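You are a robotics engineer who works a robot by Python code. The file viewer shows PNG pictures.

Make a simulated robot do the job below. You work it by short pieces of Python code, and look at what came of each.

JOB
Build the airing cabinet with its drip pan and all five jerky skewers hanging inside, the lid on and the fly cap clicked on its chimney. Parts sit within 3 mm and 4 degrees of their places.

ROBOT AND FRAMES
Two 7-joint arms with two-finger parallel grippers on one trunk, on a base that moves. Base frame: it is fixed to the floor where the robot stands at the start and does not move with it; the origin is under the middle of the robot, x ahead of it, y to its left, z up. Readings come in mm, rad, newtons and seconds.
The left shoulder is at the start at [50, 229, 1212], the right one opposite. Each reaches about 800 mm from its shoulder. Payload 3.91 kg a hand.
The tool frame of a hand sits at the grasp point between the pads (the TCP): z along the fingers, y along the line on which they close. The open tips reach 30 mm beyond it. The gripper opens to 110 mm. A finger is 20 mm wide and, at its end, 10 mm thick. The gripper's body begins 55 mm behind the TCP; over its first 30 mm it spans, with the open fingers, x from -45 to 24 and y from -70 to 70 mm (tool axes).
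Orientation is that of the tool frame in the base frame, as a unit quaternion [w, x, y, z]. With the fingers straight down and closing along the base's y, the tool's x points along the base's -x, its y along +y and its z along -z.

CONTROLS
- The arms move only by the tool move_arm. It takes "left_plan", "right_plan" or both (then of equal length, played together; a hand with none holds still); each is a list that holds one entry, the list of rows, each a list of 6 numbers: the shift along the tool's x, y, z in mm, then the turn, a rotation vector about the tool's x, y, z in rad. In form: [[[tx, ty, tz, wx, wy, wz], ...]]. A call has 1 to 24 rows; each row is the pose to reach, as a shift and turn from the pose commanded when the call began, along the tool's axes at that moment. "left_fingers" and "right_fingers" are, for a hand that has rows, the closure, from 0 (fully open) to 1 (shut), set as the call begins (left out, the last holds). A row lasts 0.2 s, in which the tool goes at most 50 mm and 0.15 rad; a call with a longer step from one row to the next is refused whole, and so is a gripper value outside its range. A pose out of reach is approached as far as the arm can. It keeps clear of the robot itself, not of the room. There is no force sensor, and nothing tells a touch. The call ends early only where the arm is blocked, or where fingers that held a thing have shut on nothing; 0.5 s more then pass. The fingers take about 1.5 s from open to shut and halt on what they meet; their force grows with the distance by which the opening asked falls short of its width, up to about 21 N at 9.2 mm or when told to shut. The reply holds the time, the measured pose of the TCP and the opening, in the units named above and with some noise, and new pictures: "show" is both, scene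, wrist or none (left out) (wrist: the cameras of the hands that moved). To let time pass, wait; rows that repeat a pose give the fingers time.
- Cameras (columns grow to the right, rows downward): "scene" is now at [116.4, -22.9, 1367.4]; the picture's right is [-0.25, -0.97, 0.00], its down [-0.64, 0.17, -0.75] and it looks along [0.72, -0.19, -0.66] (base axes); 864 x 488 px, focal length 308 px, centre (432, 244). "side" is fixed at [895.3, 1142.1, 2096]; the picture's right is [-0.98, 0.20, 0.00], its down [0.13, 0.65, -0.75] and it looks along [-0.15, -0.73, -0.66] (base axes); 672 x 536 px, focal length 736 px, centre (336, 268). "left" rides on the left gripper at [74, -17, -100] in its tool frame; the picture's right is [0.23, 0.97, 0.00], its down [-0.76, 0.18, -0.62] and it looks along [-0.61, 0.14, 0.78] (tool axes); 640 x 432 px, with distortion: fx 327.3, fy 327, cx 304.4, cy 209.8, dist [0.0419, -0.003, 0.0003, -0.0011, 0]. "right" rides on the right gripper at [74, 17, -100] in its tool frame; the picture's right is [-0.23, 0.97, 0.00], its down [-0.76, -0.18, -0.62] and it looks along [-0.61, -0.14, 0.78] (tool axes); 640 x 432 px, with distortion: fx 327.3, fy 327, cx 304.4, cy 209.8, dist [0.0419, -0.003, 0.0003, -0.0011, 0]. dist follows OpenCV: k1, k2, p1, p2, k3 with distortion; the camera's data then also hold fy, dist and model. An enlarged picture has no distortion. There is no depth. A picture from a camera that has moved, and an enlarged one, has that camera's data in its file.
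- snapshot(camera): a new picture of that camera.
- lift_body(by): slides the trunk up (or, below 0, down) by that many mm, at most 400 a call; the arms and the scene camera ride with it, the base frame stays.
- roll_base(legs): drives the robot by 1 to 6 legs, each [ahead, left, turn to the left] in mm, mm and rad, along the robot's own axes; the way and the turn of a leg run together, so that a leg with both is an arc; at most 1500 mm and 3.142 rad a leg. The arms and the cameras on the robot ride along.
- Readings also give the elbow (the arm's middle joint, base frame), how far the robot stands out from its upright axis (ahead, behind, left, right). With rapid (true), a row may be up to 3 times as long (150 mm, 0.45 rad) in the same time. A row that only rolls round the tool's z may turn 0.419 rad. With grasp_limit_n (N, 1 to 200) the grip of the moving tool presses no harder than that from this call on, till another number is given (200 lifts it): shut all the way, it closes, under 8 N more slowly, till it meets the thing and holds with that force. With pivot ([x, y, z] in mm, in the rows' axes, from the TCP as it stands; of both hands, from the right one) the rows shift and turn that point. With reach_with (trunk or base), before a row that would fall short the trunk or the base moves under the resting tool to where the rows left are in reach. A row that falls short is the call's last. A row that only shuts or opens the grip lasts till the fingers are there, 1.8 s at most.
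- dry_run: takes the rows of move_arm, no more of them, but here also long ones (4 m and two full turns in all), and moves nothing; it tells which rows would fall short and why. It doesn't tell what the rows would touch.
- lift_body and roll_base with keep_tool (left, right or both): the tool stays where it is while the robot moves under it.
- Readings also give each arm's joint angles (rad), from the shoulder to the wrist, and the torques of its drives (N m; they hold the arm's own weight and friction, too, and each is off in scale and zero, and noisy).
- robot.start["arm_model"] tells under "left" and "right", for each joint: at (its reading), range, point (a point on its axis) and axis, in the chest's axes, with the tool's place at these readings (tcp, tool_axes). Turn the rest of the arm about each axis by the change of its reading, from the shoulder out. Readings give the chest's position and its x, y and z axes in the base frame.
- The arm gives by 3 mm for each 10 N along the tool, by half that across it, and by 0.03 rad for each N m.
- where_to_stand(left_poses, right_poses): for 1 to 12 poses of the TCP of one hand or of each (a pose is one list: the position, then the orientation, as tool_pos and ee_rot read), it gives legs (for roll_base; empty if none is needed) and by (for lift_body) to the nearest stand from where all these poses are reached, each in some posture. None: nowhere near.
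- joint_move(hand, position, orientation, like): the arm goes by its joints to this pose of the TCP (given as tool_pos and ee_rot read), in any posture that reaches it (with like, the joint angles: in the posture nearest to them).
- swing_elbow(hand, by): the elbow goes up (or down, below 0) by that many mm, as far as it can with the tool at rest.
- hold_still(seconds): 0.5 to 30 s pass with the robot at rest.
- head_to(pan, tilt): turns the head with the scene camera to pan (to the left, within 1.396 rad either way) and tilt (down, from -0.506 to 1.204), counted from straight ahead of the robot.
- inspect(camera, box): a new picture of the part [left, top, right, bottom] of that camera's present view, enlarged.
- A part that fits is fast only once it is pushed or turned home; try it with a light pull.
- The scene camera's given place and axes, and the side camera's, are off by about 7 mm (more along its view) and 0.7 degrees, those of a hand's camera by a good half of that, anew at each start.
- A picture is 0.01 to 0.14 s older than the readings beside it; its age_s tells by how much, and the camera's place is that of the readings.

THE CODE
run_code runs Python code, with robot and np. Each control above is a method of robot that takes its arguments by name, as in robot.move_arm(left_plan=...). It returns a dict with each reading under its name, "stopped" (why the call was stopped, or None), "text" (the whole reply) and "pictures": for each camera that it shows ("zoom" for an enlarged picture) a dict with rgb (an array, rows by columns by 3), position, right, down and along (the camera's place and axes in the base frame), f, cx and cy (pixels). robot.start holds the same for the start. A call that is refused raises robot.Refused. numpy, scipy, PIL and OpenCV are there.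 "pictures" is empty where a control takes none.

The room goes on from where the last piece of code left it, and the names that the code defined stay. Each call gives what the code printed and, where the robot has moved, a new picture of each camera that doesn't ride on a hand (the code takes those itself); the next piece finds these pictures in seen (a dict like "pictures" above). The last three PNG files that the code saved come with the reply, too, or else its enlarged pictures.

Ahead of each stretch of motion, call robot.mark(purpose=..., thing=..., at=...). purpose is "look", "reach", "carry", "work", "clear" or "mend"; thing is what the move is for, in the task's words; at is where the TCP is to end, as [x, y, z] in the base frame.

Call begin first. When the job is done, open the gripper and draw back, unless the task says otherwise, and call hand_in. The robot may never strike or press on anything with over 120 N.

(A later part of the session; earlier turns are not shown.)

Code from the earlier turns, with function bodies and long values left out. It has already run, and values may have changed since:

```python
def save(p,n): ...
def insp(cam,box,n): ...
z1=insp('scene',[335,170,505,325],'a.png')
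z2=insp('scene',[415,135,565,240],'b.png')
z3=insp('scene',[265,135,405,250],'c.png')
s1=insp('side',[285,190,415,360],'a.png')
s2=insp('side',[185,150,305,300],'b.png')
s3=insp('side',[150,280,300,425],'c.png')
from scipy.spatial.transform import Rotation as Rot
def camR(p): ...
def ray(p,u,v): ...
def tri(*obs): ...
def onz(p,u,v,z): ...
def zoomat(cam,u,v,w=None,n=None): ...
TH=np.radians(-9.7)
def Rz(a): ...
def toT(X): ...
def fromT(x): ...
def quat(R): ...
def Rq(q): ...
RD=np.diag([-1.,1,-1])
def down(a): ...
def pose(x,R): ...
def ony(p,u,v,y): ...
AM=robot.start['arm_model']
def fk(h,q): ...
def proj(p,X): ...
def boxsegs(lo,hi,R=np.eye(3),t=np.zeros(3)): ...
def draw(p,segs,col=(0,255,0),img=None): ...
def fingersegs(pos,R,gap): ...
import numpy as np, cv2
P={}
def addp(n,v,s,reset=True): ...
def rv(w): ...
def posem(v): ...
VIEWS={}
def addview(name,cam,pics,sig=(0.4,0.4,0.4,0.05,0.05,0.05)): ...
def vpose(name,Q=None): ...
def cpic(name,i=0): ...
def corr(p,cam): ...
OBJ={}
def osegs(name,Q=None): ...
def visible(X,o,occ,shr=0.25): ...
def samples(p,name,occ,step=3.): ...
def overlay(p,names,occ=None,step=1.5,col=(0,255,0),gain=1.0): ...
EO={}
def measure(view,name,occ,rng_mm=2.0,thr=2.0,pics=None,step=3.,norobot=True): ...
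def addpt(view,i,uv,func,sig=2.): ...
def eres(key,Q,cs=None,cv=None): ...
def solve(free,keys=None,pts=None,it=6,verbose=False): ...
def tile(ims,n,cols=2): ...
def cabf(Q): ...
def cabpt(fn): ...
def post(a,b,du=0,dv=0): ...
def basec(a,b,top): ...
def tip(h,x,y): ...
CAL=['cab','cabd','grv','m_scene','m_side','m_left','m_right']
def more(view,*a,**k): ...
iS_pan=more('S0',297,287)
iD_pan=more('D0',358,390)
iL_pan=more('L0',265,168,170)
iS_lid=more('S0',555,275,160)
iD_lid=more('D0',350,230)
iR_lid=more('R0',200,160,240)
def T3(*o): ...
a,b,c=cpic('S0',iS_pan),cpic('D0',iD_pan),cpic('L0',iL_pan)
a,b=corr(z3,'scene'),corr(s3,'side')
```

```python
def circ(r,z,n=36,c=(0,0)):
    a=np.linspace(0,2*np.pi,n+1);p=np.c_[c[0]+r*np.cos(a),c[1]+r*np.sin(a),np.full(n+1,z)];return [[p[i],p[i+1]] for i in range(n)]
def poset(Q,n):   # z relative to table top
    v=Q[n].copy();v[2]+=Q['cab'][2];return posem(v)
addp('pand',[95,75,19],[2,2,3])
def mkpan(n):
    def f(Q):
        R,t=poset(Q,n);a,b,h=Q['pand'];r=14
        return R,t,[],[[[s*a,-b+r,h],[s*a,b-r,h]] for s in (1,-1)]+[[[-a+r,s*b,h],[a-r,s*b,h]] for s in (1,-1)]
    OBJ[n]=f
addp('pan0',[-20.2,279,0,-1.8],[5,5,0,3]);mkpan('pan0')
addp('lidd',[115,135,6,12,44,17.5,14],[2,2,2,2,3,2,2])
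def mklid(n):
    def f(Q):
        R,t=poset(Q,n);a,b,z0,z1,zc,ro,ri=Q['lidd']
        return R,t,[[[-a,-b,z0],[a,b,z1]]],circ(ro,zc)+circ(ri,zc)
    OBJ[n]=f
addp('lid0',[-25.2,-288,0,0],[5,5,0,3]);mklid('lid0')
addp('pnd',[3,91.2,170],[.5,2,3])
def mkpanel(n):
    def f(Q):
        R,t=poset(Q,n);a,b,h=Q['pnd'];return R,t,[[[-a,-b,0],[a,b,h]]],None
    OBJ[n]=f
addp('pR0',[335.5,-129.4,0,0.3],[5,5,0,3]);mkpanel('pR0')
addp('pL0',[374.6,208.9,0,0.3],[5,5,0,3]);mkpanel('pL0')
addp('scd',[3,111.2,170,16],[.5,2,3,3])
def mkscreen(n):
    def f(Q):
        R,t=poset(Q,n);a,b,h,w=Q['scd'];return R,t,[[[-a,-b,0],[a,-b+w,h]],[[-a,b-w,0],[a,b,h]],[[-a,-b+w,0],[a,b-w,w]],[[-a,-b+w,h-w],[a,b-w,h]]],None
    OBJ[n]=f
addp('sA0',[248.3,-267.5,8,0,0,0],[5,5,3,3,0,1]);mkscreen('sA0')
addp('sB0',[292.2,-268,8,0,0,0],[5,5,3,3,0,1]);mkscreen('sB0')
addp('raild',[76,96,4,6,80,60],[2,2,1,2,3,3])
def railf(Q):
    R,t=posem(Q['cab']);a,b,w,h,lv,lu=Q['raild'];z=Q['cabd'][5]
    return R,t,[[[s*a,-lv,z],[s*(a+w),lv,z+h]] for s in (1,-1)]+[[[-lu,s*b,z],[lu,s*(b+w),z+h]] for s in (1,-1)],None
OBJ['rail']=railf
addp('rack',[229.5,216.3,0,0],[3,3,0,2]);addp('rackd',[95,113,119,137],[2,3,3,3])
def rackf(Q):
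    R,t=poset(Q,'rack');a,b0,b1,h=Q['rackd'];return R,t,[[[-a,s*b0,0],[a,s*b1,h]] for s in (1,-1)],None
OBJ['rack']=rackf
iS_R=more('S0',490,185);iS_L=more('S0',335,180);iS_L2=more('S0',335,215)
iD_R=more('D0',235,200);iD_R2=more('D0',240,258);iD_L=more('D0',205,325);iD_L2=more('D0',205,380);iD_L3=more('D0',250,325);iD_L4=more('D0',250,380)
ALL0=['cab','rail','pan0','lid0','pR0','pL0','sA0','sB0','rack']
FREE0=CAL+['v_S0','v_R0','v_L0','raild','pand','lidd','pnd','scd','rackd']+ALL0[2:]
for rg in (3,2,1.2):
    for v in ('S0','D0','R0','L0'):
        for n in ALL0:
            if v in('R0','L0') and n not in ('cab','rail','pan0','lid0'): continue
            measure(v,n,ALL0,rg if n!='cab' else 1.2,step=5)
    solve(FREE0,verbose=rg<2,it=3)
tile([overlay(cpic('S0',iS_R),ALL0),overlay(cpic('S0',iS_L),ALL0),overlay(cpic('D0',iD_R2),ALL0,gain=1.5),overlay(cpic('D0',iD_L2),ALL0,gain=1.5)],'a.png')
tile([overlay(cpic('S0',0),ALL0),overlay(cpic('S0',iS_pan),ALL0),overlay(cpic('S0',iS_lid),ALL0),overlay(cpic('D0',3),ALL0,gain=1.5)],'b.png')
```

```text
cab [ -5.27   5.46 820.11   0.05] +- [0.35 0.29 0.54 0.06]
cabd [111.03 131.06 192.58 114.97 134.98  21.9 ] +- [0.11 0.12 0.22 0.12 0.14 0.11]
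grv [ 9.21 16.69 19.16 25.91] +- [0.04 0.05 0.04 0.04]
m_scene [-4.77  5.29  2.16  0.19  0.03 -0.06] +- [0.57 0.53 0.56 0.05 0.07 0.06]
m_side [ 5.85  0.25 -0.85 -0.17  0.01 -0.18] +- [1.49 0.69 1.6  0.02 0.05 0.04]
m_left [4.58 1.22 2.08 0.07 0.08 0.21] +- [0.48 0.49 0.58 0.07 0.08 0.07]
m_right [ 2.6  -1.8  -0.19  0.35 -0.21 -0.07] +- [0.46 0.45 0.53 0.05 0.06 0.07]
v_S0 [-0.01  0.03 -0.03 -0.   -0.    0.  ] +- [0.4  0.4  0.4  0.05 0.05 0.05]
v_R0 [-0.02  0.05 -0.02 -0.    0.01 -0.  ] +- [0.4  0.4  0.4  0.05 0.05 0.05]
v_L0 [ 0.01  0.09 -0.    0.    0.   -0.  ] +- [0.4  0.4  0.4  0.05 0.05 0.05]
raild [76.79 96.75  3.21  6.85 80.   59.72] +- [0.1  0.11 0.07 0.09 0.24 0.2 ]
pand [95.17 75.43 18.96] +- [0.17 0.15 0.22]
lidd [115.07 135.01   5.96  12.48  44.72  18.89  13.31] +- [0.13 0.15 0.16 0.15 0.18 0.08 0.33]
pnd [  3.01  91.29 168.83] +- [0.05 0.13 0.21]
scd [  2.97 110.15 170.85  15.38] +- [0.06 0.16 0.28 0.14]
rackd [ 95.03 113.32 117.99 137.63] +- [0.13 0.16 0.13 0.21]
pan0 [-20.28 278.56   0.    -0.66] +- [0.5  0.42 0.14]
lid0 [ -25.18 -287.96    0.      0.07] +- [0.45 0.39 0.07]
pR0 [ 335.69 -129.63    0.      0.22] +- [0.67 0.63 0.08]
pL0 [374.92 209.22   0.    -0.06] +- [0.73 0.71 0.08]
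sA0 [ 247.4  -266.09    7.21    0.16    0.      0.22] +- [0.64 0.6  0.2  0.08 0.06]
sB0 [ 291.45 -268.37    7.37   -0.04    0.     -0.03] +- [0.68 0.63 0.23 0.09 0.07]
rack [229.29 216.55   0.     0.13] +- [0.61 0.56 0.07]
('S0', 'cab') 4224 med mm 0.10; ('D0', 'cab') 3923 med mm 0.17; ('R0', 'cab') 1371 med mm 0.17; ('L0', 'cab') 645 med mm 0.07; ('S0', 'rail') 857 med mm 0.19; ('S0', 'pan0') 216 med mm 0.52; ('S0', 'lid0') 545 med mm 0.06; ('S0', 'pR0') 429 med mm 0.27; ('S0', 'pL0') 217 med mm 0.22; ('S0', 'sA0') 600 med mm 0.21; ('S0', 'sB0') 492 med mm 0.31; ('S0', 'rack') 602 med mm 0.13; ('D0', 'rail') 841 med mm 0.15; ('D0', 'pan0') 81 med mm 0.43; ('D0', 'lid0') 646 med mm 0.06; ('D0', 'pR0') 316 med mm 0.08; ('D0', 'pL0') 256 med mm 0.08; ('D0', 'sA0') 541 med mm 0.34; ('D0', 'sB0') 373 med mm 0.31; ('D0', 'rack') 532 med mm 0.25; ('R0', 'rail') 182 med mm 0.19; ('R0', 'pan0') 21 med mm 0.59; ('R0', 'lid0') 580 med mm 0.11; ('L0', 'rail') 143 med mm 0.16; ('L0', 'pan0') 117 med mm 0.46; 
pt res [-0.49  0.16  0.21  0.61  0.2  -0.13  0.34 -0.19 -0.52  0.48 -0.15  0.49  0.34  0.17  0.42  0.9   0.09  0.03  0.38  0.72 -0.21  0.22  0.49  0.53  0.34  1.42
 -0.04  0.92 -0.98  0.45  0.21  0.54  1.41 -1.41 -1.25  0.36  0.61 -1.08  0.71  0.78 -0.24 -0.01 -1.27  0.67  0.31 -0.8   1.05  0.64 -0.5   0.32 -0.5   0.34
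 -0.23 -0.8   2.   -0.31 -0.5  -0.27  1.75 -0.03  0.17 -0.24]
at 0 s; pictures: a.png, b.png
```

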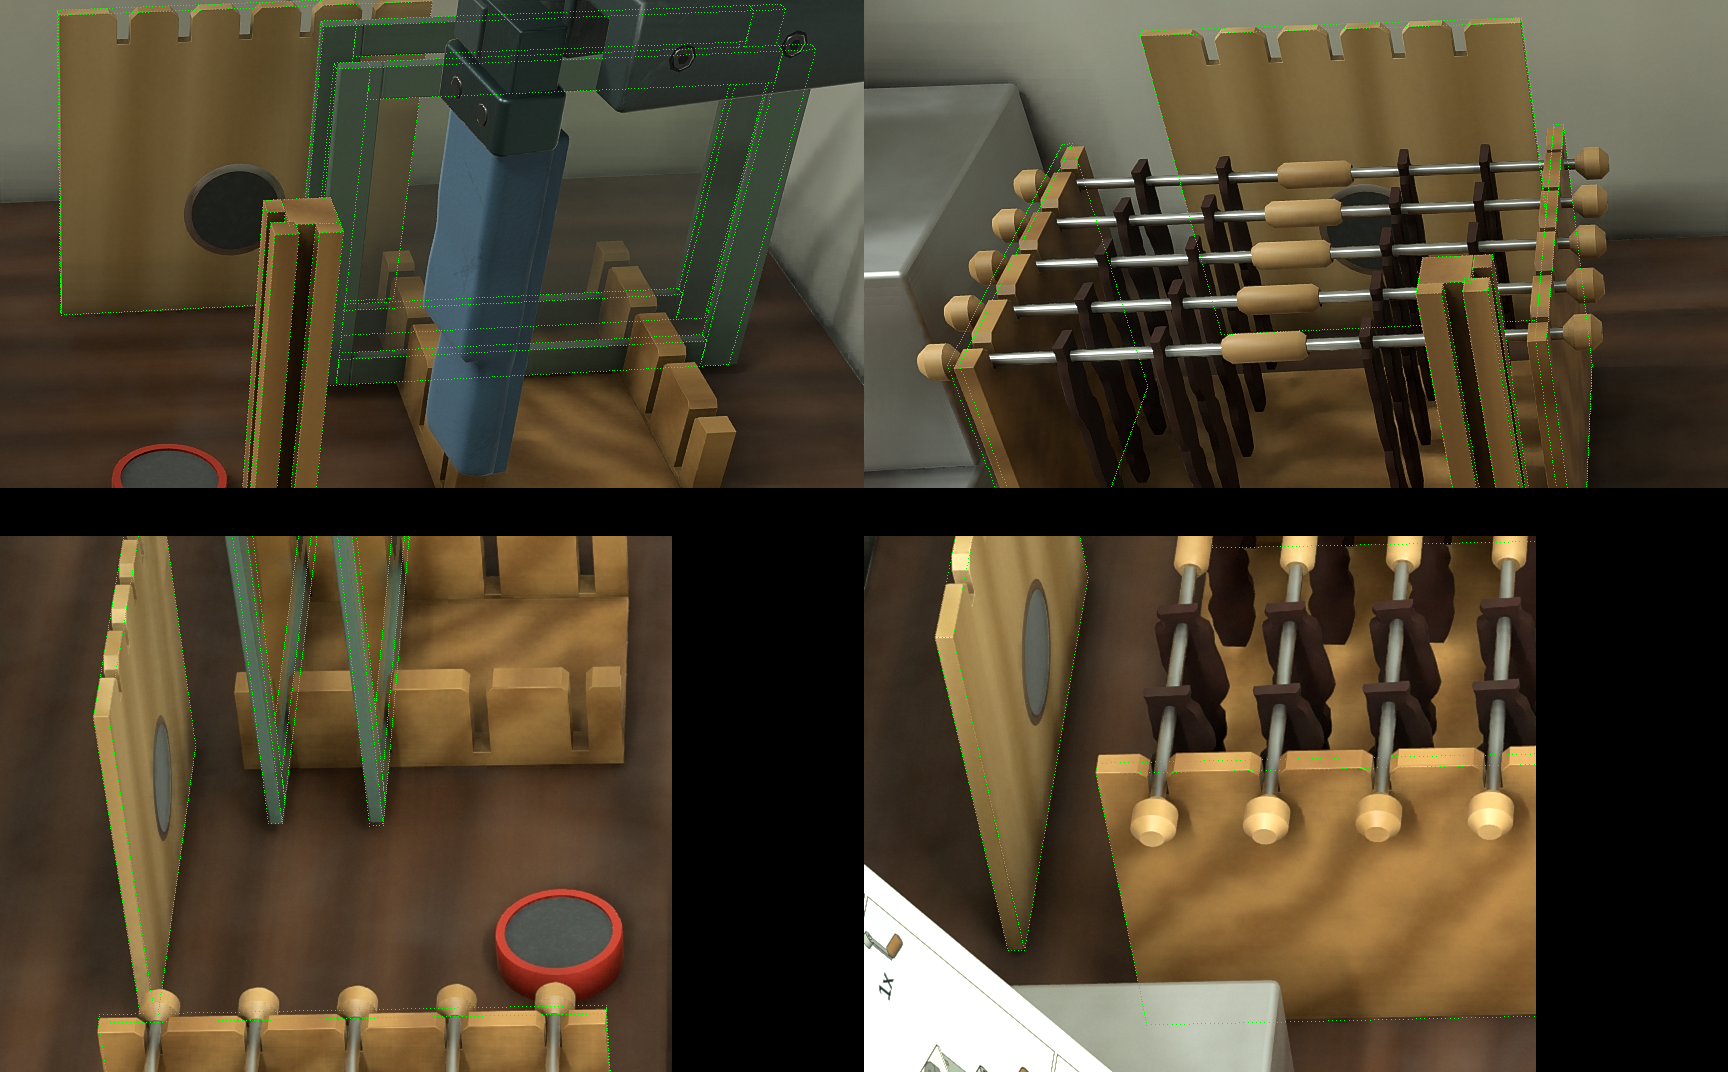

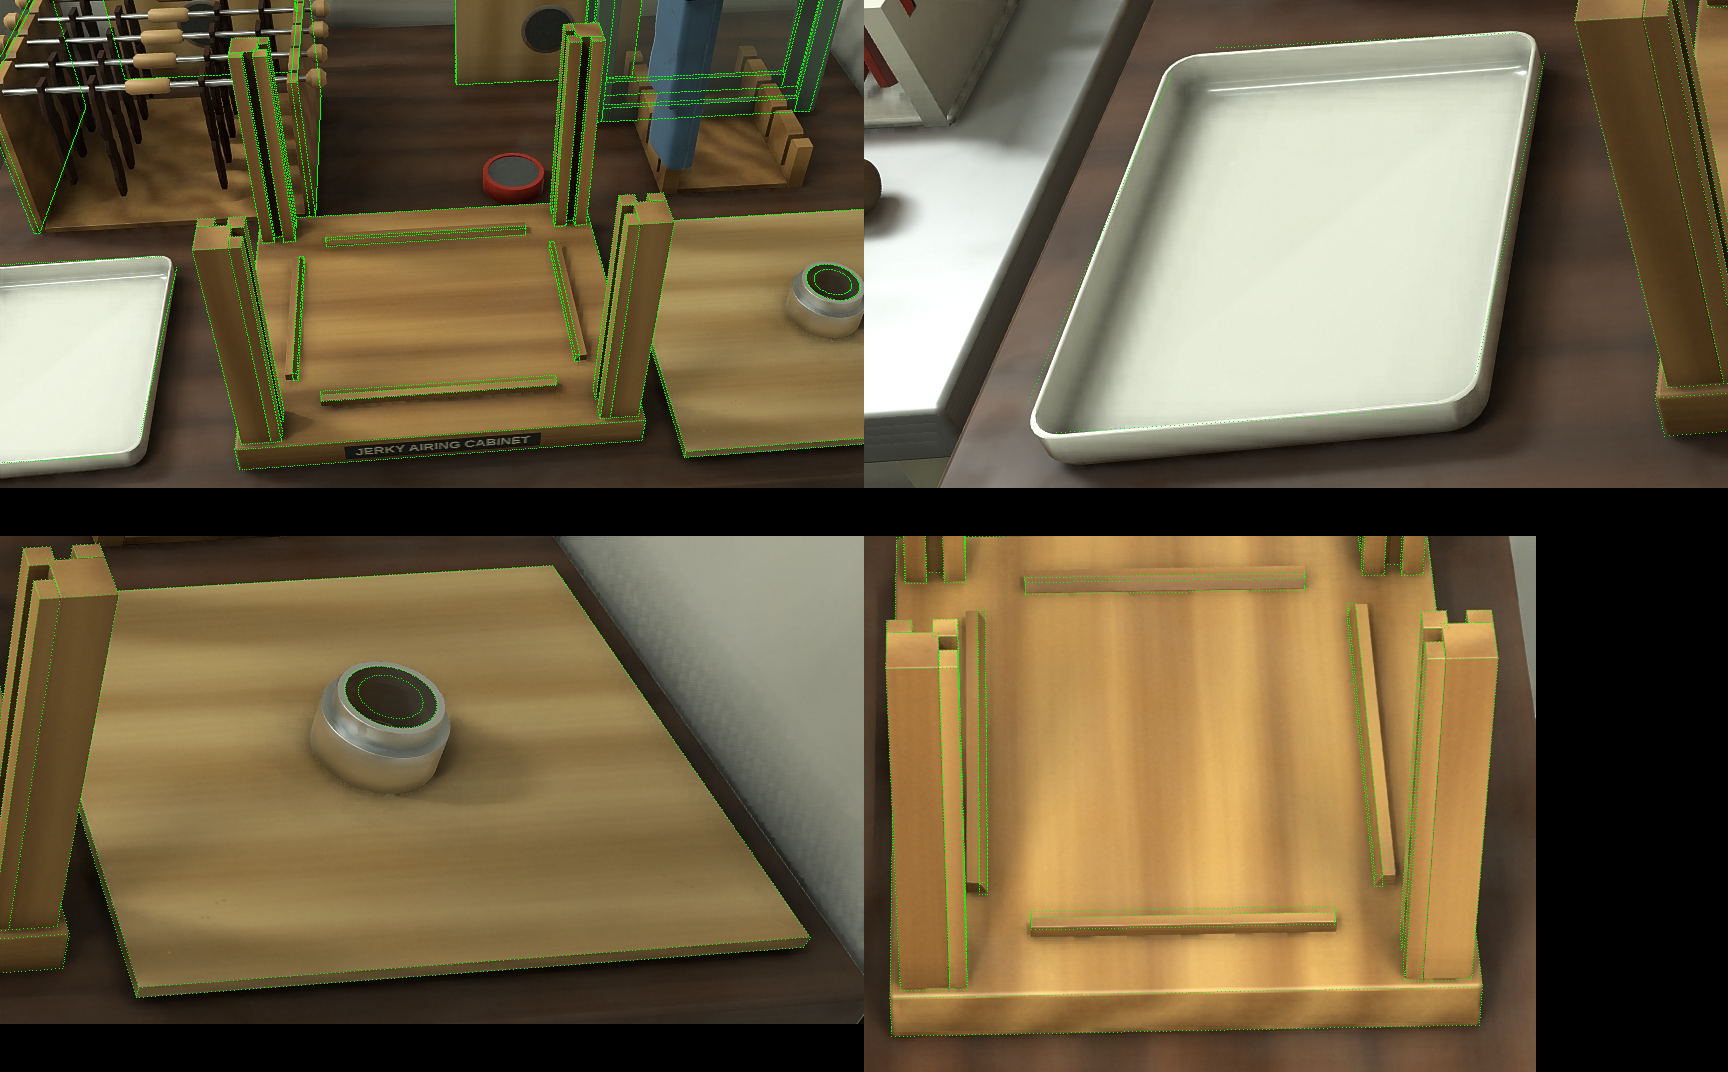

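```python
addp('pan0',[-20.2,279,0,1.5],[5,5,0,3]);addp('pand',[95,75,18.5],[2,2,3])
addp('lidd',[115,135,6,12.3,44.5,22,18.9],[2,2,2,2,3,2,2])
addp('scd',[3,111.25,169,18],[.1,.3,1,2]);addp('sA0',[248,-267,8.5,0,0,0],[5,5,3,3,0,1]);addp('sB0',[292,-267,8.5,0,0,0],[5,5,3,3,0,1])
addp('rack',[229.5,216.3,0,0],[3,3,0,2]);addp('rackd',[95,109,117,136],[2,3,3,3])
for k in [k for k in EO if k[1]=='rail']: EO.pop(k)
ALL0=['cab','pan0','lid0','pR0','pL0','sA0','sB0','rack']
FREE0=CAL+['v_S0','v_R0','v_L0','pand','lidd','pnd','scd','rackd']+ALL0[1:]
for rg in (2,1.5,1.0):
    for v in ('S0','D0','R0','L0'):
        for n in ALL0[1:]:
            if v in('R0','L0') and n not in ('pan0','lid0'): continue
            measure(v,n,ALL0,rg,step=5)
    solve(FREE0,it=3)
for n in FREE0: print(n,P[n])
tile([overlay(cpic('S0',iS_R),ALL0),overlay(cpic('S0',iS_L),ALL0),overlay(cpic('D0',iD_R),ALL0,gain=1.5),overlay(cpic('S0',iS_pan),ALL0)],'a.png')
# arm model at zero
ARM={}
for h in ('left','right'):
    m=AM[h];T=np.eye(4);ax=[];pt=[]
    for i in range(7):
        a=np.array(m['axis'][i]);a=a/np.linalg.norm(a);p=np.array(m['point'][i]);ax.append(T[:3,:3]@a);pt.append(T[:3,:3]@p+T[:3,3])
        R=rv(-a*m['at'][i]);A=np.eye(4);A[:3,:3]=R;A[:3,3]=p-R@p;T=T@A
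    ARM[h]=(np.round(ax),np.round(pt));print(h,np.round(ax).tolist(),np.round(pt).tolist())
```

```text
cab [ -5.34   5.37 820.24   0.03]
cabd [110.96 131.01 192.54 114.9  134.93  21.78]
grv [ 9.21 16.68 19.16 25.9 ]
m_scene [-4.78  5.06  2.29  0.18  0.04 -0.03]
m_side [ 5.62  0.1   0.32 -0.17  0.02 -0.15]
m_left [4.62 1.12 1.75 0.02 0.06 0.24]
m_right [ 2.7  -1.77 -0.14  0.36 -0.22 -0.06]
v_S0 [-0.01  0.03 -0.03 -0.   -0.   -0.  ]
v_R0 [-0.01  0.05 -0.02 -0.    0.01 -0.  ]
v_L0 [ 0.01  0.09 -0.    0.01  0.   -0.  ]
pand [94.88 74.79 18.58]
lidd [115.   134.95   5.96  12.46  44.64  22.22  18.88]
pnd [  3.    91.25 168.8 ]
scd [  3.05 111.34 170.18  18.99]
rackd [ 94.98 108.99 117.08 135.78]
pan0 [-20.23 279.62   0.     1.3 ]
lid0 [ -25.35 -287.93    0.      0.04]
pR0 [ 335.35 -129.76    0.      0.2 ]
pL0 [374.7  208.87   0.    -0.07]
sA0 [ 247.24 -268.19    7.44   -0.07    0.      0.26]
sB0 [ 291.22 -268.      7.36   -0.25    0.      0.3 ]
rack [229.4  215.55   0.     0.04]
left [[0.0, -1.0, 0.0], [1.0, 0.0, -0.0], [0.0, -0.0, 1.0], [0.0, -1.0, -0.0], [-0.0, -0.0, 1.0], [0.0, -1.0, -0.0], [-0.0, -0.0, 1.0]] [[50.0, 165.0, 0.0], [50.0, 229.0, 0.0], [50.0, 229.0, -93.0], [70.0, 229.0, -310.0], [50.0, 229.0, -406.0], [50.0, 229.0, -610.0], [50.0, 229.0, -665.0]]
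right [[0.0, -1.0, 0.0], [-1.0, 0.0, -0.0], [0.0, 0.0, -1.0], [0.0, -1.0, -0.0], [0.0, 0.0, -1.0], [0.0, -1.0, -0.0], [0.0, 0.0, -1.0]] [[50.0, -165.0, 0.0], [50.0, -229.0, 0.0], [50.0, -229.0, -93.0], [70.0, -229.0, -310.0], [50.0, -229.0, -406.0], [50.0, -229.0, -610.0], [50.0, -229.0, -665.0]]
at 0 s; pictures: a.png
```

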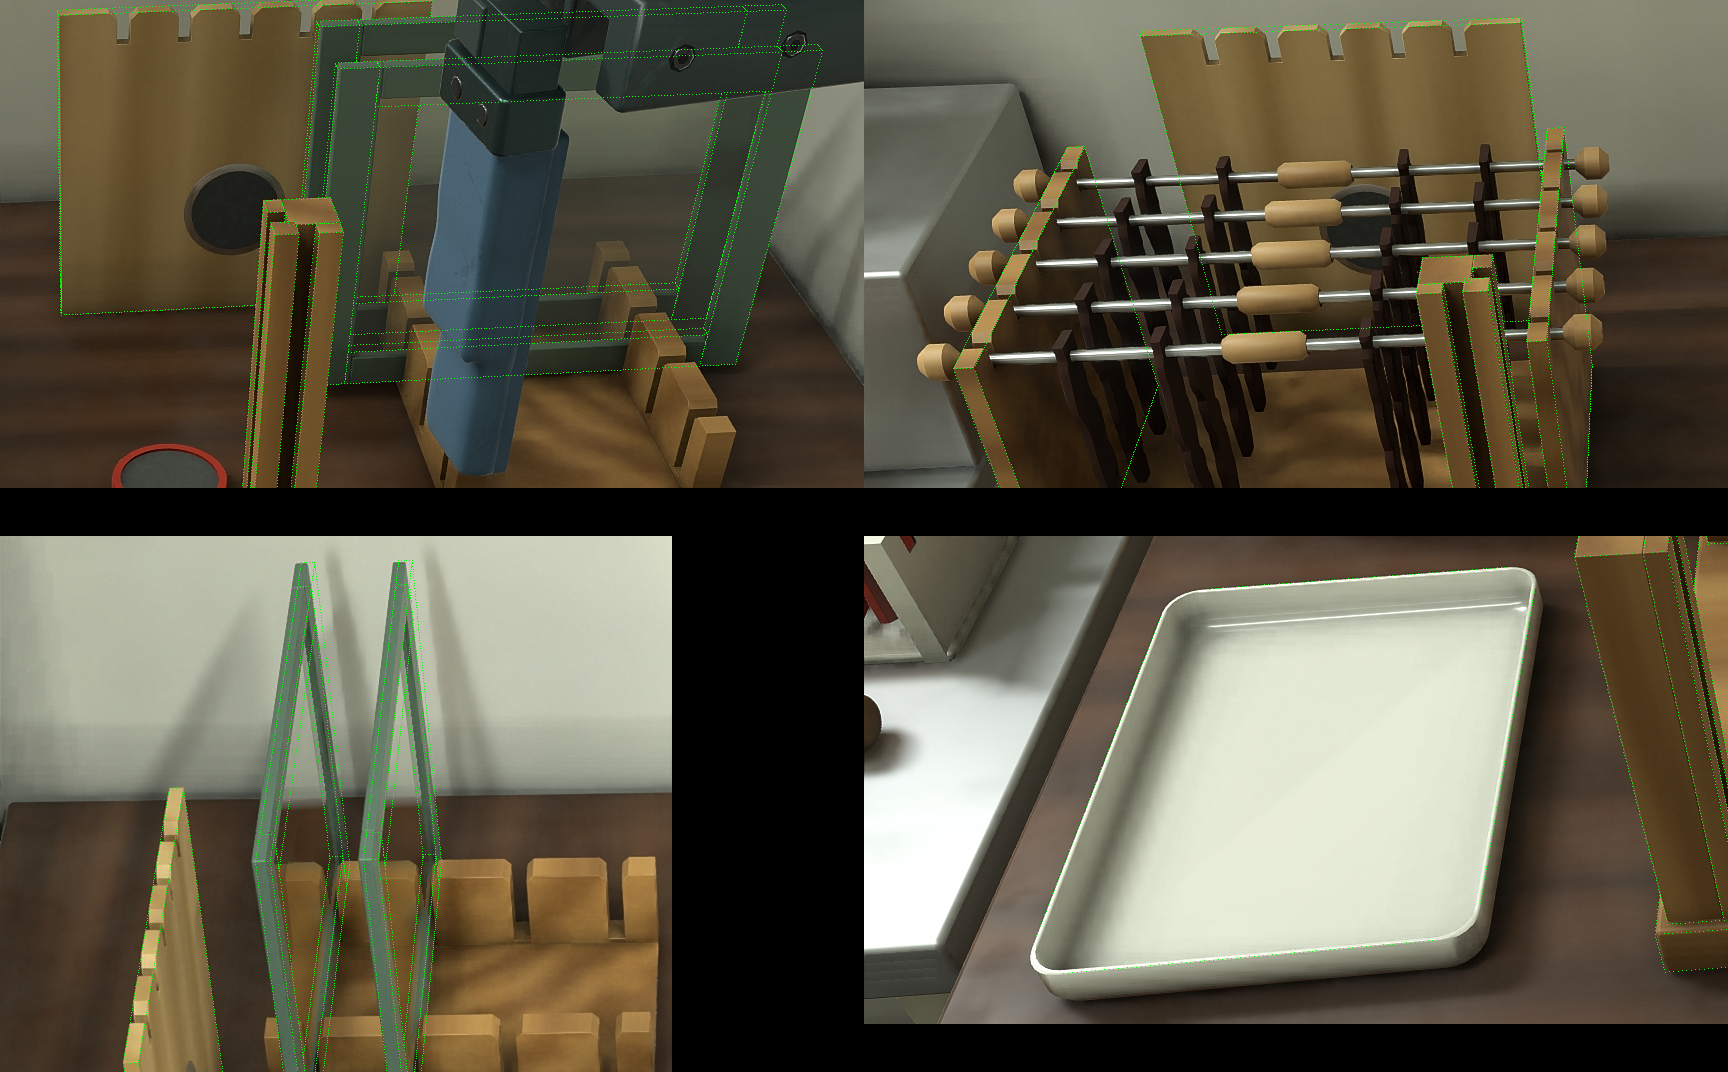

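```python
LIM=np.array(AM['left']['range'])
def Ry(a): return rv([0,a,0])
def Rx(a): return rv([a,0,0])
def wrap(a): return (a+np.pi)%(2*np.pi)-np.pi
def ik(h,p,R,psi):
    # p,R in chest frame ; psi: elbow elevation (0 = out sideways, +90 = up)
    sg=1 if h=='left' else -1
    S=np.array([50,229*sg,0.]);W=p-190*R[:,2];d=W-S;L=np.linalg.norm(d);a=np.hypot(310,20);b=np.hypot(300,20)
    c=(L*L-a*a-b*b)/(2*a*b)
    if abs(c)>1: return []
    q4=np.arccos(c)+np.arctan(20/310)+np.arctan(20/300)
    n=d/L;o=np.cross([0,0,1],n)*sg;o/=np.linalg.norm(o);up=np.cross(n,o)*sg
    x=(L*L+a*a-b*b)/(2*L);E=n*x+np.sqrt(a*a-x*x)*(np.cos(psi)*o+np.sin(psi)*up)
    E0=np.array([20,0,-310.]);W0=E0+Ry(-q4)@np.array([-20,0,-300.])
    def fr(a,b):
        x=a/np.linalg.norm(a);z=np.cross(a,b);z/=np.linalg.norm(z);return np.c_[x,np.cross(z,x),z]
    Rs=fr(d,E)@fr(W0,E0).T
    e=Rot.from_matrix(Rs).as_euler('YXZ');out=[]
    Rw=(Rs@Ry(-q4)).T@R@RD
    w=Rot.from_matrix(Rw).as_euler('ZYZ')
    for s in ([e[0],e[1],e[2]],[e[0]+np.pi,np.pi-e[1],e[2]+np.pi]):
        for ww in (w,[w[0]+np.pi,-w[1],w[2]+np.pi]):
            q=wrap(np.array([-s[0],sg*s[1],sg*s[2],q4,sg*ww[0],-ww[1],sg*ww[2]]))
            out.append((q,np.minimum(q-LIM[:,0],LIM[:,1]-q).min(),S+E))
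    return out
def feas(h,stand,x,R,zc=1213):
    Rb=Rz(TH+np.radians(stand[2]));c=fromT([stand[0],stand[1],zc])
    p=Rb.T@(fromT(x)-c);Rr=Rb.T@R;s=''
    L=np.linalg.norm(p-190*Rr[:,2]-[50,229*(1 if h=='left' else -1),0])
    q7=[]
    for psi in range(-40,101,10):
        g=[(q,m) for q,m,E in ik(h,p,Rr,np.radians(psi)) if m>0.03 and q[5]>0]
        t={('N' if q[0]>0.9 and q[2]*(1 if h=='right' else 1)<-0.3 else 'F') for q,m in g}
        t={('n' if q[1]<np.pi/2 else 'f') for q,m in g}
        s+='B' if len(t)==2 else (t.pop() if t else '.')
        if psi==30: q7=[q for q,m in g]
    return int(L),s,q7
print('psi -40..100')
for stand in [(-380,150,30),(-380,150,35),(-400,150,45)]:
  print(stand)
  for nm,h,x,a in [('pR pick','right',[335,-130,980],-90),('pR lift','right',[335,-130,1170],-90),('sB pick','right',[291,-268,990],-90),('pR hover','right',[-5,-113,1180],0),('pR down','right',[-5,-113,1000],0),('back','right',[93,5,1005],-90),('pan','left',[-20,205,853],0),('pan pl','left',[-80,5,875],-90)]:
    print(nm,*feas(h,stand,x,down(a)))
for stand in [(-350,150,-30),(-365,150,-40)]:
  print(stand)
  for nm,h,x,a in [('front','right',[-103,5,1005],-90),('lid','right',[-25,-288,865],0),('lid pl','right',[-5,5,1050],0),('pL pick','left',[375,209,980],90),('pL down','left',[-5,123,1000],0),('sk','left',[304,216,970],90),('sk pl','left',[-80,5,1020],90),('cap','left',[164,-76,852],0),('cap pl','left',[-5,5,1080],0)]:
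    print(nm,*feas(h,stand,x,down(a)))
```

```text
psi -40..100
(-380, 150, 30)
pR pick 568 nnnnnnnn..ffff. [array([ 1.87,  1.07, -2.34,  0.88, -1.12,  1.28, -1.36])]
pR lift 586 ..nnBBBffffff.. [array([-0.86,  2.23,  0.56,  0.71, -1.  ,  1.64, -1.45])]
sB pick 569 nnnnnnnffffffff [array([-0.96,  1.85,  0.48,  0.88, -1.11,  1.3 , -1.62])]
pR hover 282 ...ffff........ []
pR down 236 ..Bffffffff..nn [array([ 0.74,  2.19, -1.15,  2.48, -1.51,  1.04, -2.24])]
back 316 ..nnnffffff.... [array([-0.34,  2.02,  0.05,  2.18, -1.38,  1.08, -0.39])]
pan 493 nnnnnnnn....... [array([ 1.6 , -0.32, -2.18,  1.4 , -1.41,  0.97, -2.01])]
pan pl 543 ............... []
(-380, 150, 35)
pR pick 557 nnnnnnnBfffffff [array([ 2.05,  1.21, -2.52,  0.97, -1.14,  1.26, -1.34]), array([-1.1 ,  1.93,  0.62,  0.97, -1.14,  1.26, -1.34])]
pR lift 575 ..nBBBffffffffn [array([-0.64,  2.13,  0.33,  0.82, -0.99,  1.61, -1.43])]
sB pick 562 nnnnnBfffffffBB [array([-0.45,  1.76, -0.05,  0.93, -1.12,  1.29, -1.63])]
pR hover 276 ...fff......... []
pR down 229 ............... []
back 301 ..nnfffffff.... [array([-0.  ,  2.  , -0.31,  2.24, -1.4 ,  1.07, -0.4 ])]
pan 507 nnnnnnn........ []
pan pl 552 ............... []
(-400, 150, 45)
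pR pick 560 nnnnnnffffffffB [array([-0.57,  1.76,  0.07,  0.95, -1.13,  1.27, -1.41])]
pR lift 578 ..BBffffffffBBB [array([-0.29,  2.02, -0.08,  0.79, -0.99,  1.62, -1.5 ])]
sB pick 574 BBBBfffffffBBBB [array([ 0.61,  1.75, -1.12,  0.83, -1.11,  1.31, -1.73])]
pR hover 286 ...f........... []
pR down 241 ..............n []
back 296 ..BBffffffffnnn [array([ 0.56,  2.08, -0.94,  2.26, -1.41,  1.07, -0.5 ])]
pan 552 ............... []
pan pl 581 ............... []
(-350, 150, -30)
front 328 ..nnnnnnnnnnn.. [array([ 1.99,  0.18, -1.98,  2.14, -1.37,  1.08, -0.27])]
lid 477 ..nnnnnnn...... [array([ 1.65,  0.59, -2.23,  1.48, -1.43,  0.97, -2.84])]
lid pl 424 ..nnnnnnnnnnn.. [array([ 2.  ,  0.08, -1.92,  1.74, -1.17,  1.22, -2.16])]
pL pick 580 nnnnnnnnn...... [array([ 1.72,  0.65, -2.18,  0.77, -1.11,  1.31, -1.02])]
pL down 275 ..nnnnnBn...... [array([ 2.13,  0.67, -2.26,  2.34, -1.45,  1.05, -1.13]), array([-1.01,  2.48,  0.88,  2.34, -1.45,  1.05, -1.13])]
sk 510 nnnnnnnnnf..... [array([ 1.89,  0.84, -2.31,  1.3 , -1.21,  1.17, -0.74])]
sk pl 337 ..nnnnnnnnnnnn. [array([ 2.02,  0.22, -1.98,  2.1 , -1.31,  1.11,  0.68])]
cap 561 nnnnnnnnnn..... [array([ 1.51,  0.08, -2.16,  0.94, -1.24,  1.06, -1.82])]
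cap pl 373 ..nnnnnnnnnn... [array([ 2.13,  0.37, -1.98,  1.96, -1.14,  1.23, -1.22])]
(-365, 150, -40)
front 376 .nnnnnnnnnnn... [array([ 1.96,  0.  , -1.93,  1.95, -1.31,  1.11, -0.46])]
lid 528 ............... []
lid pl 473 .nnnnnnnnnn.... [array([ 1.96, -0.14, -1.88,  1.5 , -1.14,  1.26, -2.33])]
pL pick 562 nnnnnnnnn..f... [array([ 1.83,  0.93, -2.29,  0.94, -1.13,  1.27, -0.99])]
pL down 244 ..nnnnBBf...... [array([ 2.3 ,  0.88, -2.48,  2.45, -1.5 ,  1.04, -1.1 ]), array([-0.84,  2.26,  0.66,  2.45, -1.5 ,  1.04, -1.1 ])]
sk 492 nnnnnnnBffff... [array([ 2.09,  1.08, -2.52,  1.4 , -1.23,  1.15, -0.74]), array([-1.05,  2.06,  0.62,  1.4 , -1.23,  1.15, -0.74])]
sk pl 304 ..nnnnnnnnnn... [array([ 2.07,  0.43, -2.07,  2.23, -1.35,  1.09,  0.76])]
cap 532 nnnnnnnnnn..... [array([ 1.55,  0.36, -2.17,  1.16, -1.31,  1.01, -1.72])]
cap pl 341 ..nnnnBnnn..... [array([ 2.23,  0.59, -2.11,  2.09, -1.15,  1.21, -1.17])]
at 0 s; pictures: none, as the robot has not moved
```

```python
for stand in [(-365,120,25),(-355,120,20)]:
  print(stand)
  for nm,h,x,a in [('pan hi','right',[-40,205,1110],-180),('pan','right',[-40,205,855],-180),('pan pl hi','right',[70,-15,1075],-90),('pan pl','right',[70,-15,877],-90),('sA pick','right',[248,-268,1005],-90),('sA lift','right',[248,-268,1200],-90),('back hi','right',[93,5,1195],-90),('back','right',[93,5,1020],-90),('pR pick','right',[335,-130,980],-90),('pR lift','right',[335,-130,1180],-90),('pR hover','right',[-5,123,1180],-180),('pR down','right',[-5,123,1000],-180),('pR down','right',[-5,123,1000],0),('sB pick','right',[291,-268,1005],-90),('sB lift','right',[291,-268,1100],-90)]:
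    print('%10s'%nm,*feas(h,stand,x,down(a)),feas(h,stand,x,down(a),1270)[:2])
for stand in [(-365,120,-35),(-355,120,-30)]:
  print(stand)
  for nm,h,x,a in [('front hi','right',[-103,5,1195],-90),('front','right',[-103,5,1020],-90),('lid','right',[-25,-288,865],-90),('lid pl','right',[-5,5,1050],-90),('pL pick','left',[375,209,980],90),('pL lift','left',[375,209,1140],90),('pL hov','left',[-5,-113,1180],180),('pL down','left',[-5,-113,1000],180),('pL down','left',[-5,-113,1000],0),('sk','left',[304,216,970],90),('sk pl hi','left',[-80,5,1150],90),('sk pl','left',[-80,5,1020],90),('cap','left',[164,-76,852],0),('cap pl','left',[-5,5,1080],0)]:
    print('%10s'%nm,*feas(h,stand,x,down(a)),feas(h,stand,x,down(a),1270)[:2])
def onplaneT(p,u,v,ax,val):
    o,d=ray(p,u,v);o=toT(o);d=d@Rz(TH);return o+d*(val-o[ax])/d[ax]
a=cpic('S0',iS_R);print('vent R',onplaneT(a,235,209,0,332.3),onplaneT(a,184,212,0,332.3))
a=cpic('S0',iS_L);print('vent L',onplaneT(a,507,230,0,371.7),'notches',[onplaneT(a,*uv,0,371.7) for uv in [(342,65),(356,64),(404,62),(418,62),(465,60),(479,59),(527,58),(541,57),(589,56),(603,55)]])
```

```text
(-365, 120, 25)
    pan hi 338 ...nnnnnnnnnn.. [array([ 2.22,  0.45, -1.93,  2.1 , -1.07,  1.26,  1.9 ])] (328, '..nnnnnnnnnn...')
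       pan 367 nnnnnnnnnn..... [array([ 1.68,  0.26, -2.28,  1.98, -1.77,  0.9 ,  2.19])] (397, 'nnnnnnnnn......')
 pan pl hi 301 ..nnnBffff..... [array([-0.31,  2.14,  0.28,  2.24, -1.17,  1.18, -0.37])] (297, '..nnnBffff.....')
    pan pl 331 nnnnnnn.fff.... [] (360, 'nnnnnnnn.......')
   sA pick 512 nnnnnBffffffffn [array([-0.55,  1.89,  0.12,  1.28, -1.16,  1.23, -1.38])] (517, 'nnnnnnBffffffff')
   sA lift 541 ...BBfffffff.nn [array([-0.29,  2.15,  0.06,  1.09, -0.96,  1.6 , -1.5 ])] (526, '..nBBffffffffnn')
   back hi 366 ...nBBBff...... [array([-0.23,  2.27,  0.47,  1.99, -0.88,  1.44, -0.51])] (343, '...nBBBfff.....')
      back 323 ..nnnnBfff..... [array([-0.65,  2.14,  0.45,  2.16, -1.33,  1.1 , -0.3 ])] (329, '.nnnnnBfff.....')
   pR pick 563 nnnnnnnnn..f... [array([ 1.83,  0.93, -2.29,  0.93, -1.13,  1.27, -1.26])] (570, 'nnnnnnnnn......')
   pR lift 583 ..nnnBBBfff.... [array([ 2.21,  0.79, -2.46,  0.74, -0.99,  1.64, -1.36]), array([-0.93,  2.35,  0.68,  0.74, -0.99,  1.64, -1.36])] (570, '.nnnnnBBfff....')
  pR hover 328 ...nnBBBBn..... [array([ 2.53,  0.71, -2.08,  2.14, -0.88,  1.4 ,  1.61]), array([-0.61,  2.43,  1.07,  2.14, -0.88,  1.4 ,  1.61])] (305, '...nnBBBBn.....')
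   pR down 289 ..nnnnnBn...... [array([ 2.12,  0.66, -2.26,  2.29, -1.43,  1.06,  1.88]), array([-1.02,  2.48,  0.88,  2.29, -1.43,  1.06,  1.88])] (299, '.nnnnnnnn......')
   pR down 289 ..nnnnnBn...... [array([ 2.12,  0.66, -2.26,  2.29, -1.43,  1.06, -1.27]), array([-1.02,  2.48,  0.88,  2.29, -1.43,  1.06, -1.27])] (299, '.nnnnnnnn......')
   sB pick 552 nnnnnnnffffffff [array([-0.97,  1.95,  0.52,  1.02, -1.12,  1.29, -1.48])] (557, 'nnnnnnnn.fffff.')
   sB lift 557 .nnnnBffffffffn [array([-0.7 ,  2.05,  0.34,  0.98, -1.04,  1.46, -1.52])] (552, 'nnnnnnBfffffffn')
(-355, 120, 20)
    pan hi 351 ...nnnnnnnnnnn. [array([ 2.18,  0.35, -1.87,  2.05, -1.07,  1.27,  1.88])] (342, '..nnnnnnnnnnn..')
       pan 379 nnnnnnnnnn..... [array([ 1.68,  0.15, -2.26,  1.93, -1.73,  0.9 ,  2.15])] (408, 'nnnnnnnnn......')
 pan pl hi 310 ..nnnBBfff..... [array([-0.51,  2.2 ,  0.5 ,  2.21, -1.17,  1.19, -0.36])] (306, '..nnnnBfff.....')
    pan pl 339 nnnnnnnn.f..... [array([ 1.86,  0.97, -2.47,  2.1 , -1.78,  0.92, -0.1 ])] (367, 'nnnnnnnn.......')
   sA pick 514 nnnnnnBffffff.. [array([-0.81,  1.96,  0.39,  1.27, -1.16,  1.24, -1.36])] (519, 'nnnnnnnfffffff.')
   sA lift 543 ...BBBfffff...n [array([-0.46,  2.19,  0.25,  1.08, -0.96,  1.6 , -1.48])] (527, '..nnBBffffff..n')
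   back hi 374 ...nBBBBf...... [array([ 2.75,  0.83, -2.48,  1.95, -0.89,  1.45, -0.5 ]), array([-0.39,  2.32,  0.66,  1.95, -0.89,  1.45, -0.5 ])] (352, '...nnBBBf......')
      back 333 ..nnnnBBff..... [array([ 2.34,  0.91, -2.52,  2.12, -1.32,  1.11, -0.29]), array([-0.8 ,  2.23,  0.62,  2.12, -1.32,  1.11, -0.29])] (338, '.nnnnnnBff.....')
   pR pick 568 nnnnnnnnn...... [array([ 1.78,  0.81, -2.23,  0.88, -1.12,  1.28, -1.26])] (575, 'nnnnnnnnn......')
   pR lift 588 ..nnnnBBf...... [array([ 2.13,  0.68, -2.36,  0.68, -0.99,  1.66, -1.36]), array([-1.02,  2.46,  0.79,  0.68, -0.99,  1.66, -1.36])] (575, '.nnnnnnBff.....')
  pR hover 339 ...nnBBBnnn.... [array([ 2.44,  0.63, -1.97,  2.09, -0.89,  1.4 ,  1.61]), array([-0.7 ,  2.51,  1.17,  2.09, -0.89,  1.4 ,  1.61])] (317, '...nnnBBnnn....')
   pR down 302 ..nnnnnnnn..... [array([ 2.07,  0.56, -2.18,  2.24, -1.42,  1.06,  1.86])] (311, '.nnnnnnnnn.....')
   pR down 302 ..nnnnnnnn..... [array([ 2.07,  0.56, -2.18,  2.24, -1.42,  1.06, -1.28])] (311, '.nnnnnnnnn.....')
   sB pick 554 nnnnnnnBffffff. [array([ 2.03,  1.09, -2.47,  1.  , -1.12,  1.3 , -1.47]), array([-1.11,  2.06,  0.67,  1.  , -1.12,  1.3 , -1.47])] (559, 'nnnnnnnn...ff..')
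   sB lift 559 .nnnnBBffffff.. [array([-0.85,  2.13,  0.52,  0.96, -1.04,  1.46, -1.5 ])] (554, 'nnnnnnBffffff..')
(-365, 120, -35)
  front hi 404 ...nnnnnnnnnn.. [array([ 2.24,  0.11, -1.6 ,  1.82, -0.91,  1.46, -0.52])] (384, '...nnnnnnnnnnn.')
     front 366 ..nnnnnnnnnnn.. [array([ 1.99,  0.01, -1.9 ,  1.99, -1.28,  1.13, -0.34])] (371, '.nnnnnnnnnnn...')
       lid 496 nnnnnnnnnn..... [array([ 1.62,  0.38, -2.2 ,  1.37, -1.38,  0.99, -1.26])] (517, 'nnnnnnnnnn.....')
    lid pl 462 ..nnnnnnnnnn... [array([ 1.97, -0.12, -1.88,  1.56, -1.15,  1.25, -0.64])] (462, '.nnnnnnnnnn....')
   pL pick 573 nnnnnnnnn...... [array([ 1.77,  0.84, -2.23,  0.84, -1.12,  1.29, -1.07])] (580, 'nnnnnnnnn......')
   pL lift 583 .nnnnnBBff..... [array([ 2.09,  0.75, -2.37,  0.73, -1.01,  1.58, -1.13]), array([-1.05,  2.39,  0.77,  0.73, -1.01,  1.58, -1.13])] (575, 'nnnnnnnnfff....')
    pL hov 462 ...nnnnnnnnn... [array([ 2.2 ,  0.25, -1.88,  1.56, -0.96,  1.47,  1.79])] (445, '...nnnnnnnnn...')
   pL down 435 .nnnnnnnnnn.... [array([ 1.92,  0.22, -2.06,  1.69, -1.25,  1.14,  1.93])] (441, 'nnnnnnnnnnn....')
   pL down 435 .nnnnnnnnnn.... [array([ 1.92,  0.22, -2.06,  1.69, -1.25,  1.14, -1.21])] (441, 'nnnnnnnnnnn....')
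        sk 503 nnnnnnnnffff... [array([ 2.  ,  1.02, -2.43,  1.34, -1.22,  1.16, -0.81])] (512, 'nnnnnnnn..ff...')
  sk pl hi 322 ...nnnnnnnnn... [array([ 2.32,  0.5 , -1.84,  2.16, -0.96,  1.33,  0.53])] (304, '...nnnnnnnnnn..')
     sk pl 296 ..nnnnnnnnnn... [array([ 2.07,  0.41, -2.05,  2.26, -1.36,  1.09,  0.72])] (302, '.nnnnnnnnnn....')
       cap 531 nnnnnnnnnn..... [array([ 1.56,  0.32, -2.18,  1.16, -1.32,  1.01, -1.75])] (552, 'nnnnnnnnnn.....')
    cap pl 336 ..nnnnBnnnn.... [array([ 2.22,  0.57, -2.09,  2.11, -1.15,  1.21, -1.22])] (332, '..nnnnnnnn.....')
(-355, 120, -30)
  front hi 381 ...nnnnnnnnnn.. [array([ 2.26,  0.21, -1.61,  1.92, -0.89,  1.45, -0.43])] (359, '...nnnnnnnnnn..')
     front 340 ..nnnnnnnnnnn.. [array([ 2.01,  0.09, -1.92,  2.09, -1.31,  1.11, -0.24])] (346, '.nnnnnnnnnnn...')
       lid 469 nnnnnnnnn...... [array([ 1.66,  0.54, -2.23,  1.52, -1.45,  0.96, -1.17])] (491, 'nnnnnnnnn......')
    lid pl 435 ..nnnnnnnnnnn.. [array([ 1.99, -0.  , -1.9 ,  1.69, -1.16,  1.23, -0.55])] (435, '.nnnnnnnnnnn...')
   pL pick 579 nnnnnnnnn...... [array([ 1.72,  0.7 , -2.19,  0.77, -1.11,  1.31, -1.07])] (586, 'nnnnnnnnnn.....')
   pL lift 590 nnnnnnnnn...... [array([ 2.01,  0.63, -2.28,  0.66, -1.01,  1.6 , -1.14])] (581, 'nnnnnnnnn......')
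    pL hov 476 ...nnnnnnnnnn.. [array([ 2.17,  0.14, -1.82,  1.49, -0.96,  1.49,  1.77])] (460, '..nnnnnnnnnnn..')
   pL down 450 .nnnnnnnnnnn... [array([ 1.9 ,  0.1 , -2.02,  1.62, -1.24,  1.16,  1.9 ])] (456, 'nnnnnnnnnnn....')
   pL down 450 .nnnnnnnnnnn... [array([ 1.9 ,  0.1 , -2.02,  1.62, -1.24,  1.16, -1.24])] (456, 'nnnnnnnnnnn....')
        sk 509 nnnnnnnnfff.... [array([ 1.92,  0.9 , -2.34,  1.3 , -1.21,  1.17, -0.8 ])] (518, 'nnnnnnnnn......')
  sk pl hi 336 ...nnnnnnnnnn.. [array([ 2.27,  0.4 , -1.78,  2.11, -0.97,  1.34,  0.52])] (319, '...nnnnnnnnnnn.')
     sk pl 311 ..nnnnnnnnnnn.. [array([ 2.05,  0.31, -2.  ,  2.2 , -1.34,  1.1 ,  0.69])] (316, '.nnnnnnnnnnn...')
       cap 544 nnnnnnnnnn..... [array([ 1.54,  0.18, -2.17,  1.08, -1.29,  1.03, -1.79])] (564, 'nnnnnnnnnn.....')
    cap pl 351 ..nnnnnnnnnn... [array([ 2.17,  0.46, -2.02,  2.05, -1.15,  1.22, -1.23])] (346, '..nnnnnnnnn....')
vent R [ 332.3  -130.06  880.01] [ 332.3  -103.24  879.57]
vent L [371.7  209.48 879.71] notches [array([371.7 , 272.6 , 973.36]), array([371.7 , 265.81, 973.61]), array([371.7 , 242.67, 973.73]), array([371.7 , 235.97, 973.47]), array([371.7 , 213.21, 973.61]), array([371.7 , 206.37, 973.86]), array([371.7 , 183.12, 973.48]), array([371.7 , 176.26, 973.73]), array([371.7 , 152.9 , 973.34]), array([371.7 , 146.02, 973.59])]
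at 0 s; pictures: none, as the robot has not moved
```

```python
ST={'r':robot.start}
def keep(r):
    if 'left_tool_pos' in r or 'right_tool_pos' in r:
        d=dict(ST['r']);d.update(r);ST['r']=d
    return r
def yawT(R): # tool rotation relative to down(0): yaw, tilt about u, tilt about v (deg)
    M=Rz(TH).T@R@RD.T;z=M[:,2]
    return np.degrees([np.arctan2(M[1,0]-M[0,1],M[0,0]+M[1,1]),-np.arcsin(z[1]),np.arcsin(z[0])])
def status(hs=('left','right')):
    r=ST['r'];x,y,hd=r['robot x, y, heading']
    print('t',r['t'],'stopped',r['stopped'],'stand',toT([x,y,0])[:2],round(np.degrees(hd-TH),2),'chest z',r['chest position'][2])
    for h in hs: print(' ',h,toT(r[h+'_tool_pos']),yawT(Rq(r[h+'_ee_rot'])),'gap',r[h+'_finger_gap'],'elbow',toT(r[h+'_elbow']),'\n   q',np.array(r[h+'_joint angles']),'tau',np.array(r[h+'_joint torques']))
def leg_to(stand):
    x,y,hd=ST['r']['robot x, y, heading'];D=(Rz(hd).T@(fromT([stand[0],stand[1],0])-[x,y,0]))[:2];th=wrap(TH+np.radians(stand[2])-hd)
    V=np.eye(2) if abs(th)<1e-4 else np.array([[np.sin(th),-(1-np.cos(th))],[1-np.cos(th),np.sin(th)]])/th
    a=np.linalg.solve(V,D);return [float(a[0]),float(a[1]),float(th)]
def mark(purpose,thing,x): robot.mark(purpose=purpose,thing=thing,at=[float(a) for a in fromT(x)])
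mark('reach','drip pan',[-40,205,855])
lg=leg_to((-358,120,22));print(lg)
r=keep(robot.roll_base(legs=[lg]));print(r['text']);status()
r=keep(robot.head_to(pan=-0.68,tilt=0.92));status()
```

```text
[288.10622986878536, 21.936597826090615, 0.2186754979953025]
t: 2.4
left_tool_pos: [619.8, 300.6, 1244.1]
left_ee_rot: [0.0, -0.11, 0.994, 0.0]
left_finger_gap: 110.0
left_joint angles: [2.354, 0.726, -1.813, 1.831, -0.942, 1.71, -2.065]
left_joint torques: [9.73, -2.79, 4.39, -2.92, 0.32, -0.11, 0.01]
left_elbow: [414.4, 514.1, 1383.6]
right_tool_pos: [714.7, -87.0, 1164.9]
right_ee_rot: [0.001, -0.11, 0.994, 0.0]
right_finger_gap: 110.1
right_joint angles: [-0.41, 2.471, 0.569, 1.974, -0.819, 1.257, -2.414]
right_joint torques: [6.29, 3.04, 3.58, -4.05, -0.02, 0.12, -0.06]
right_elbow: [535.4, -313.9, 1434.2]
trunk travel left (down, up): [-432.0, 71.0]
robot x, y, heading: [286.0, 55.3, 0.22]
stands out: [439.0, 295.0, 486.0, 487.0]
chest position: [284.1, 52.4, 1212.1]
chest axes: [[0.976, 0.2177, -0.0004], [-0.2177, 0.976, 0.0001], [0.0004, 0.0, 1.0]]
head pan, tilt: [-0.258, 0.724]
t 2.4 stopped None stand [-355.4   123.59] 22.31 chest z 1212.1
  left [ -67.71  421.62 1244.1 ] [22.33 -0.    0.  ] gap 110.0 elbow [-306.14  597.46 1383.6 ] 
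   q [ 2.35  0.73 -1.81  1.83 -0.94  1.71 -2.06] tau [ 9.73 -2.79  4.39 -2.92  0.32 -0.11  0.01]
  right [  91.14   55.55 1164.9 ] [22.33  0.03 -0.11] gap 110.1 elbow [ -47.36 -198.32 1434.2 ] 
   q [-0.41  2.47  0.57  1.97 -0.82  1.26 -2.41] tau [ 6.29  3.04  3.58 -4.05 -0.02  0.12 -0.06]
t 3.6 stopped None stand [-355.03  123.75] 22.31 chest z 1212.2
  left [ -67.64  421.83 1244.3 ] [22.33 -0.    0.  ] gap 110.0 elbow [-307.22  596.06 1380.3 ] 
   q [ 2.35  0.73 -1.81  1.83 -0.94  1.71 -2.06] tau [ 9.47 -2.33  4.36 -3.03  0.32 -0.13 -0.01]
  right [  91.21   55.76 1165.  ] [22.33  0.03 -0.11] gap 110.1 elbow [ -48.08 -195.29 1435.1 ] 
   q [-0.41  2.47  0.57  1.97 -0.82  1.26 -2.41] tau [ 6.21  2.98  3.64 -3.89 -0.07  0.05 -0.08]
at 4 s; pictures: scene, side
```

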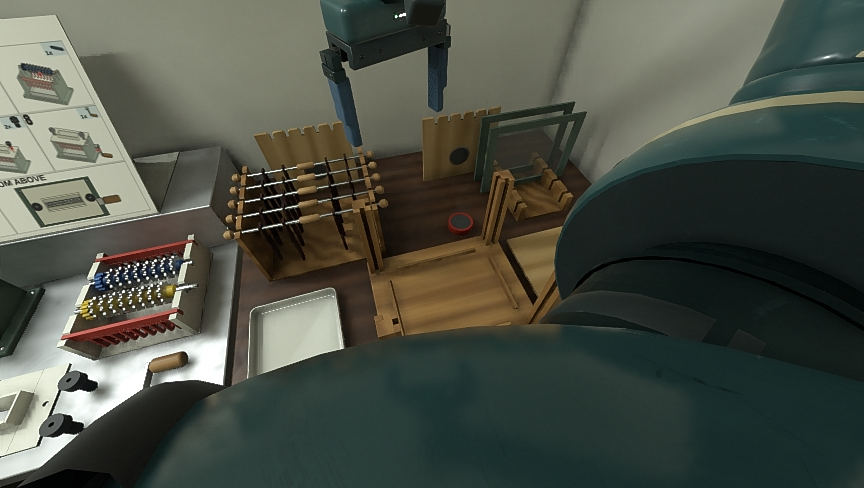

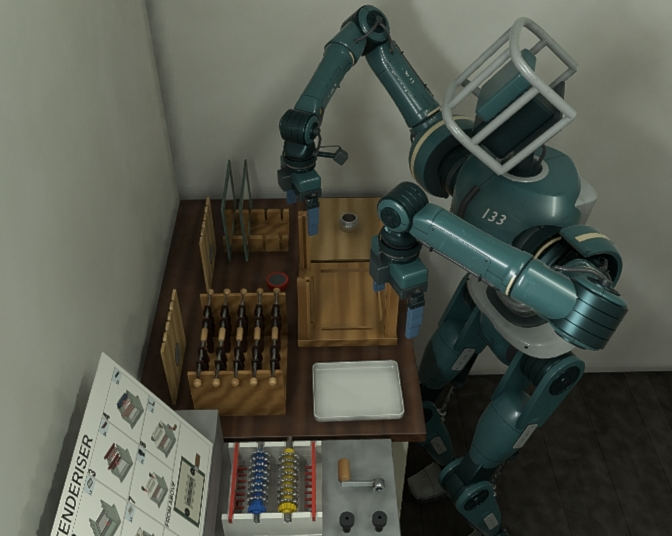

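```python
SZ={'scene':(864,488),'side':(672,536),'left':(640,432),'right':(640,432)}
def snap(cam): return robot.snapshot(camera=cam)['pictures'][cam]
def look(name,cam,pts,w=None,sig=None):
    full=snap(cam);c=corr(full,cam);W,H=SZ[cam];pics=[];w=w or W/6
    for x in pts:
        X=fromT(x)
        if ((X-c['position'])@camR(c))[2]<10: continue
        u,v=proj(c,X)[0]
        if -w/3<u<W+w/3 and -w/4<v<H+w/4:
            h=w*H/W;pics.append(zoomat(cam,np.clip(u,w/2,W-w/2),np.clip(v,h/2,H-h/2),w))
    if not pics: print('nothing in view',name);return full
    if cam=='side': addview(name,cam,pics,(0,)*6)
    elif sig is not None: addview(name,cam,pics,sig)
    else: addview(name,cam,pics)
    VIEWS[name]['full']=full;VIEWS[name]['r']=ST['r']
    return full
f1=look('S1','scene',[[335,-130,905],[260,-268,920],[375,209,950],[93,123,930],[93,-113,930],[-103,123,1000],[164,-76,830],[229,216,947],[30,280,838]],w=160)
f2=look('R1','right',[[335,-130,905],[164,-76,830],[229,110,947],[229,216,947],[100,100,950],[100,-100,900]],w=200)
f3=snap('left')
tile([overlay(cpic('S1',i),ALL0) for i in (0,1,3,5)],'a.png')
tile([overlay(corr(f2,'right'),ALL0),overlay(corr(f3,'left'),ALL0)],'b.png')
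print([p['position'] for p in VIEWS['R1']['pics']],[p['position'] for p in VIEWS['S1']['pics']][:3]);print(robot.snapshot(camera='left')['text'])
```

```text
[array([ 640.5,  -85.7, 1266.4]), array([ 640.5,  -85.7, 1266.4]), array([ 640.5,  -85.7, 1266.4]), array([ 640.5,  -85.7, 1266.4]), array([ 640.5,  -85.7, 1266.4]), array([ 640.5,  -85.7, 1266.4])] [array([ 383.7,   24.9, 1351. ]), array([ 383.7,   24.9, 1351. ]), array([ 383.7,   24.9, 1351. ])]
taken
at 4 s; pictures: a.png, b.png
```

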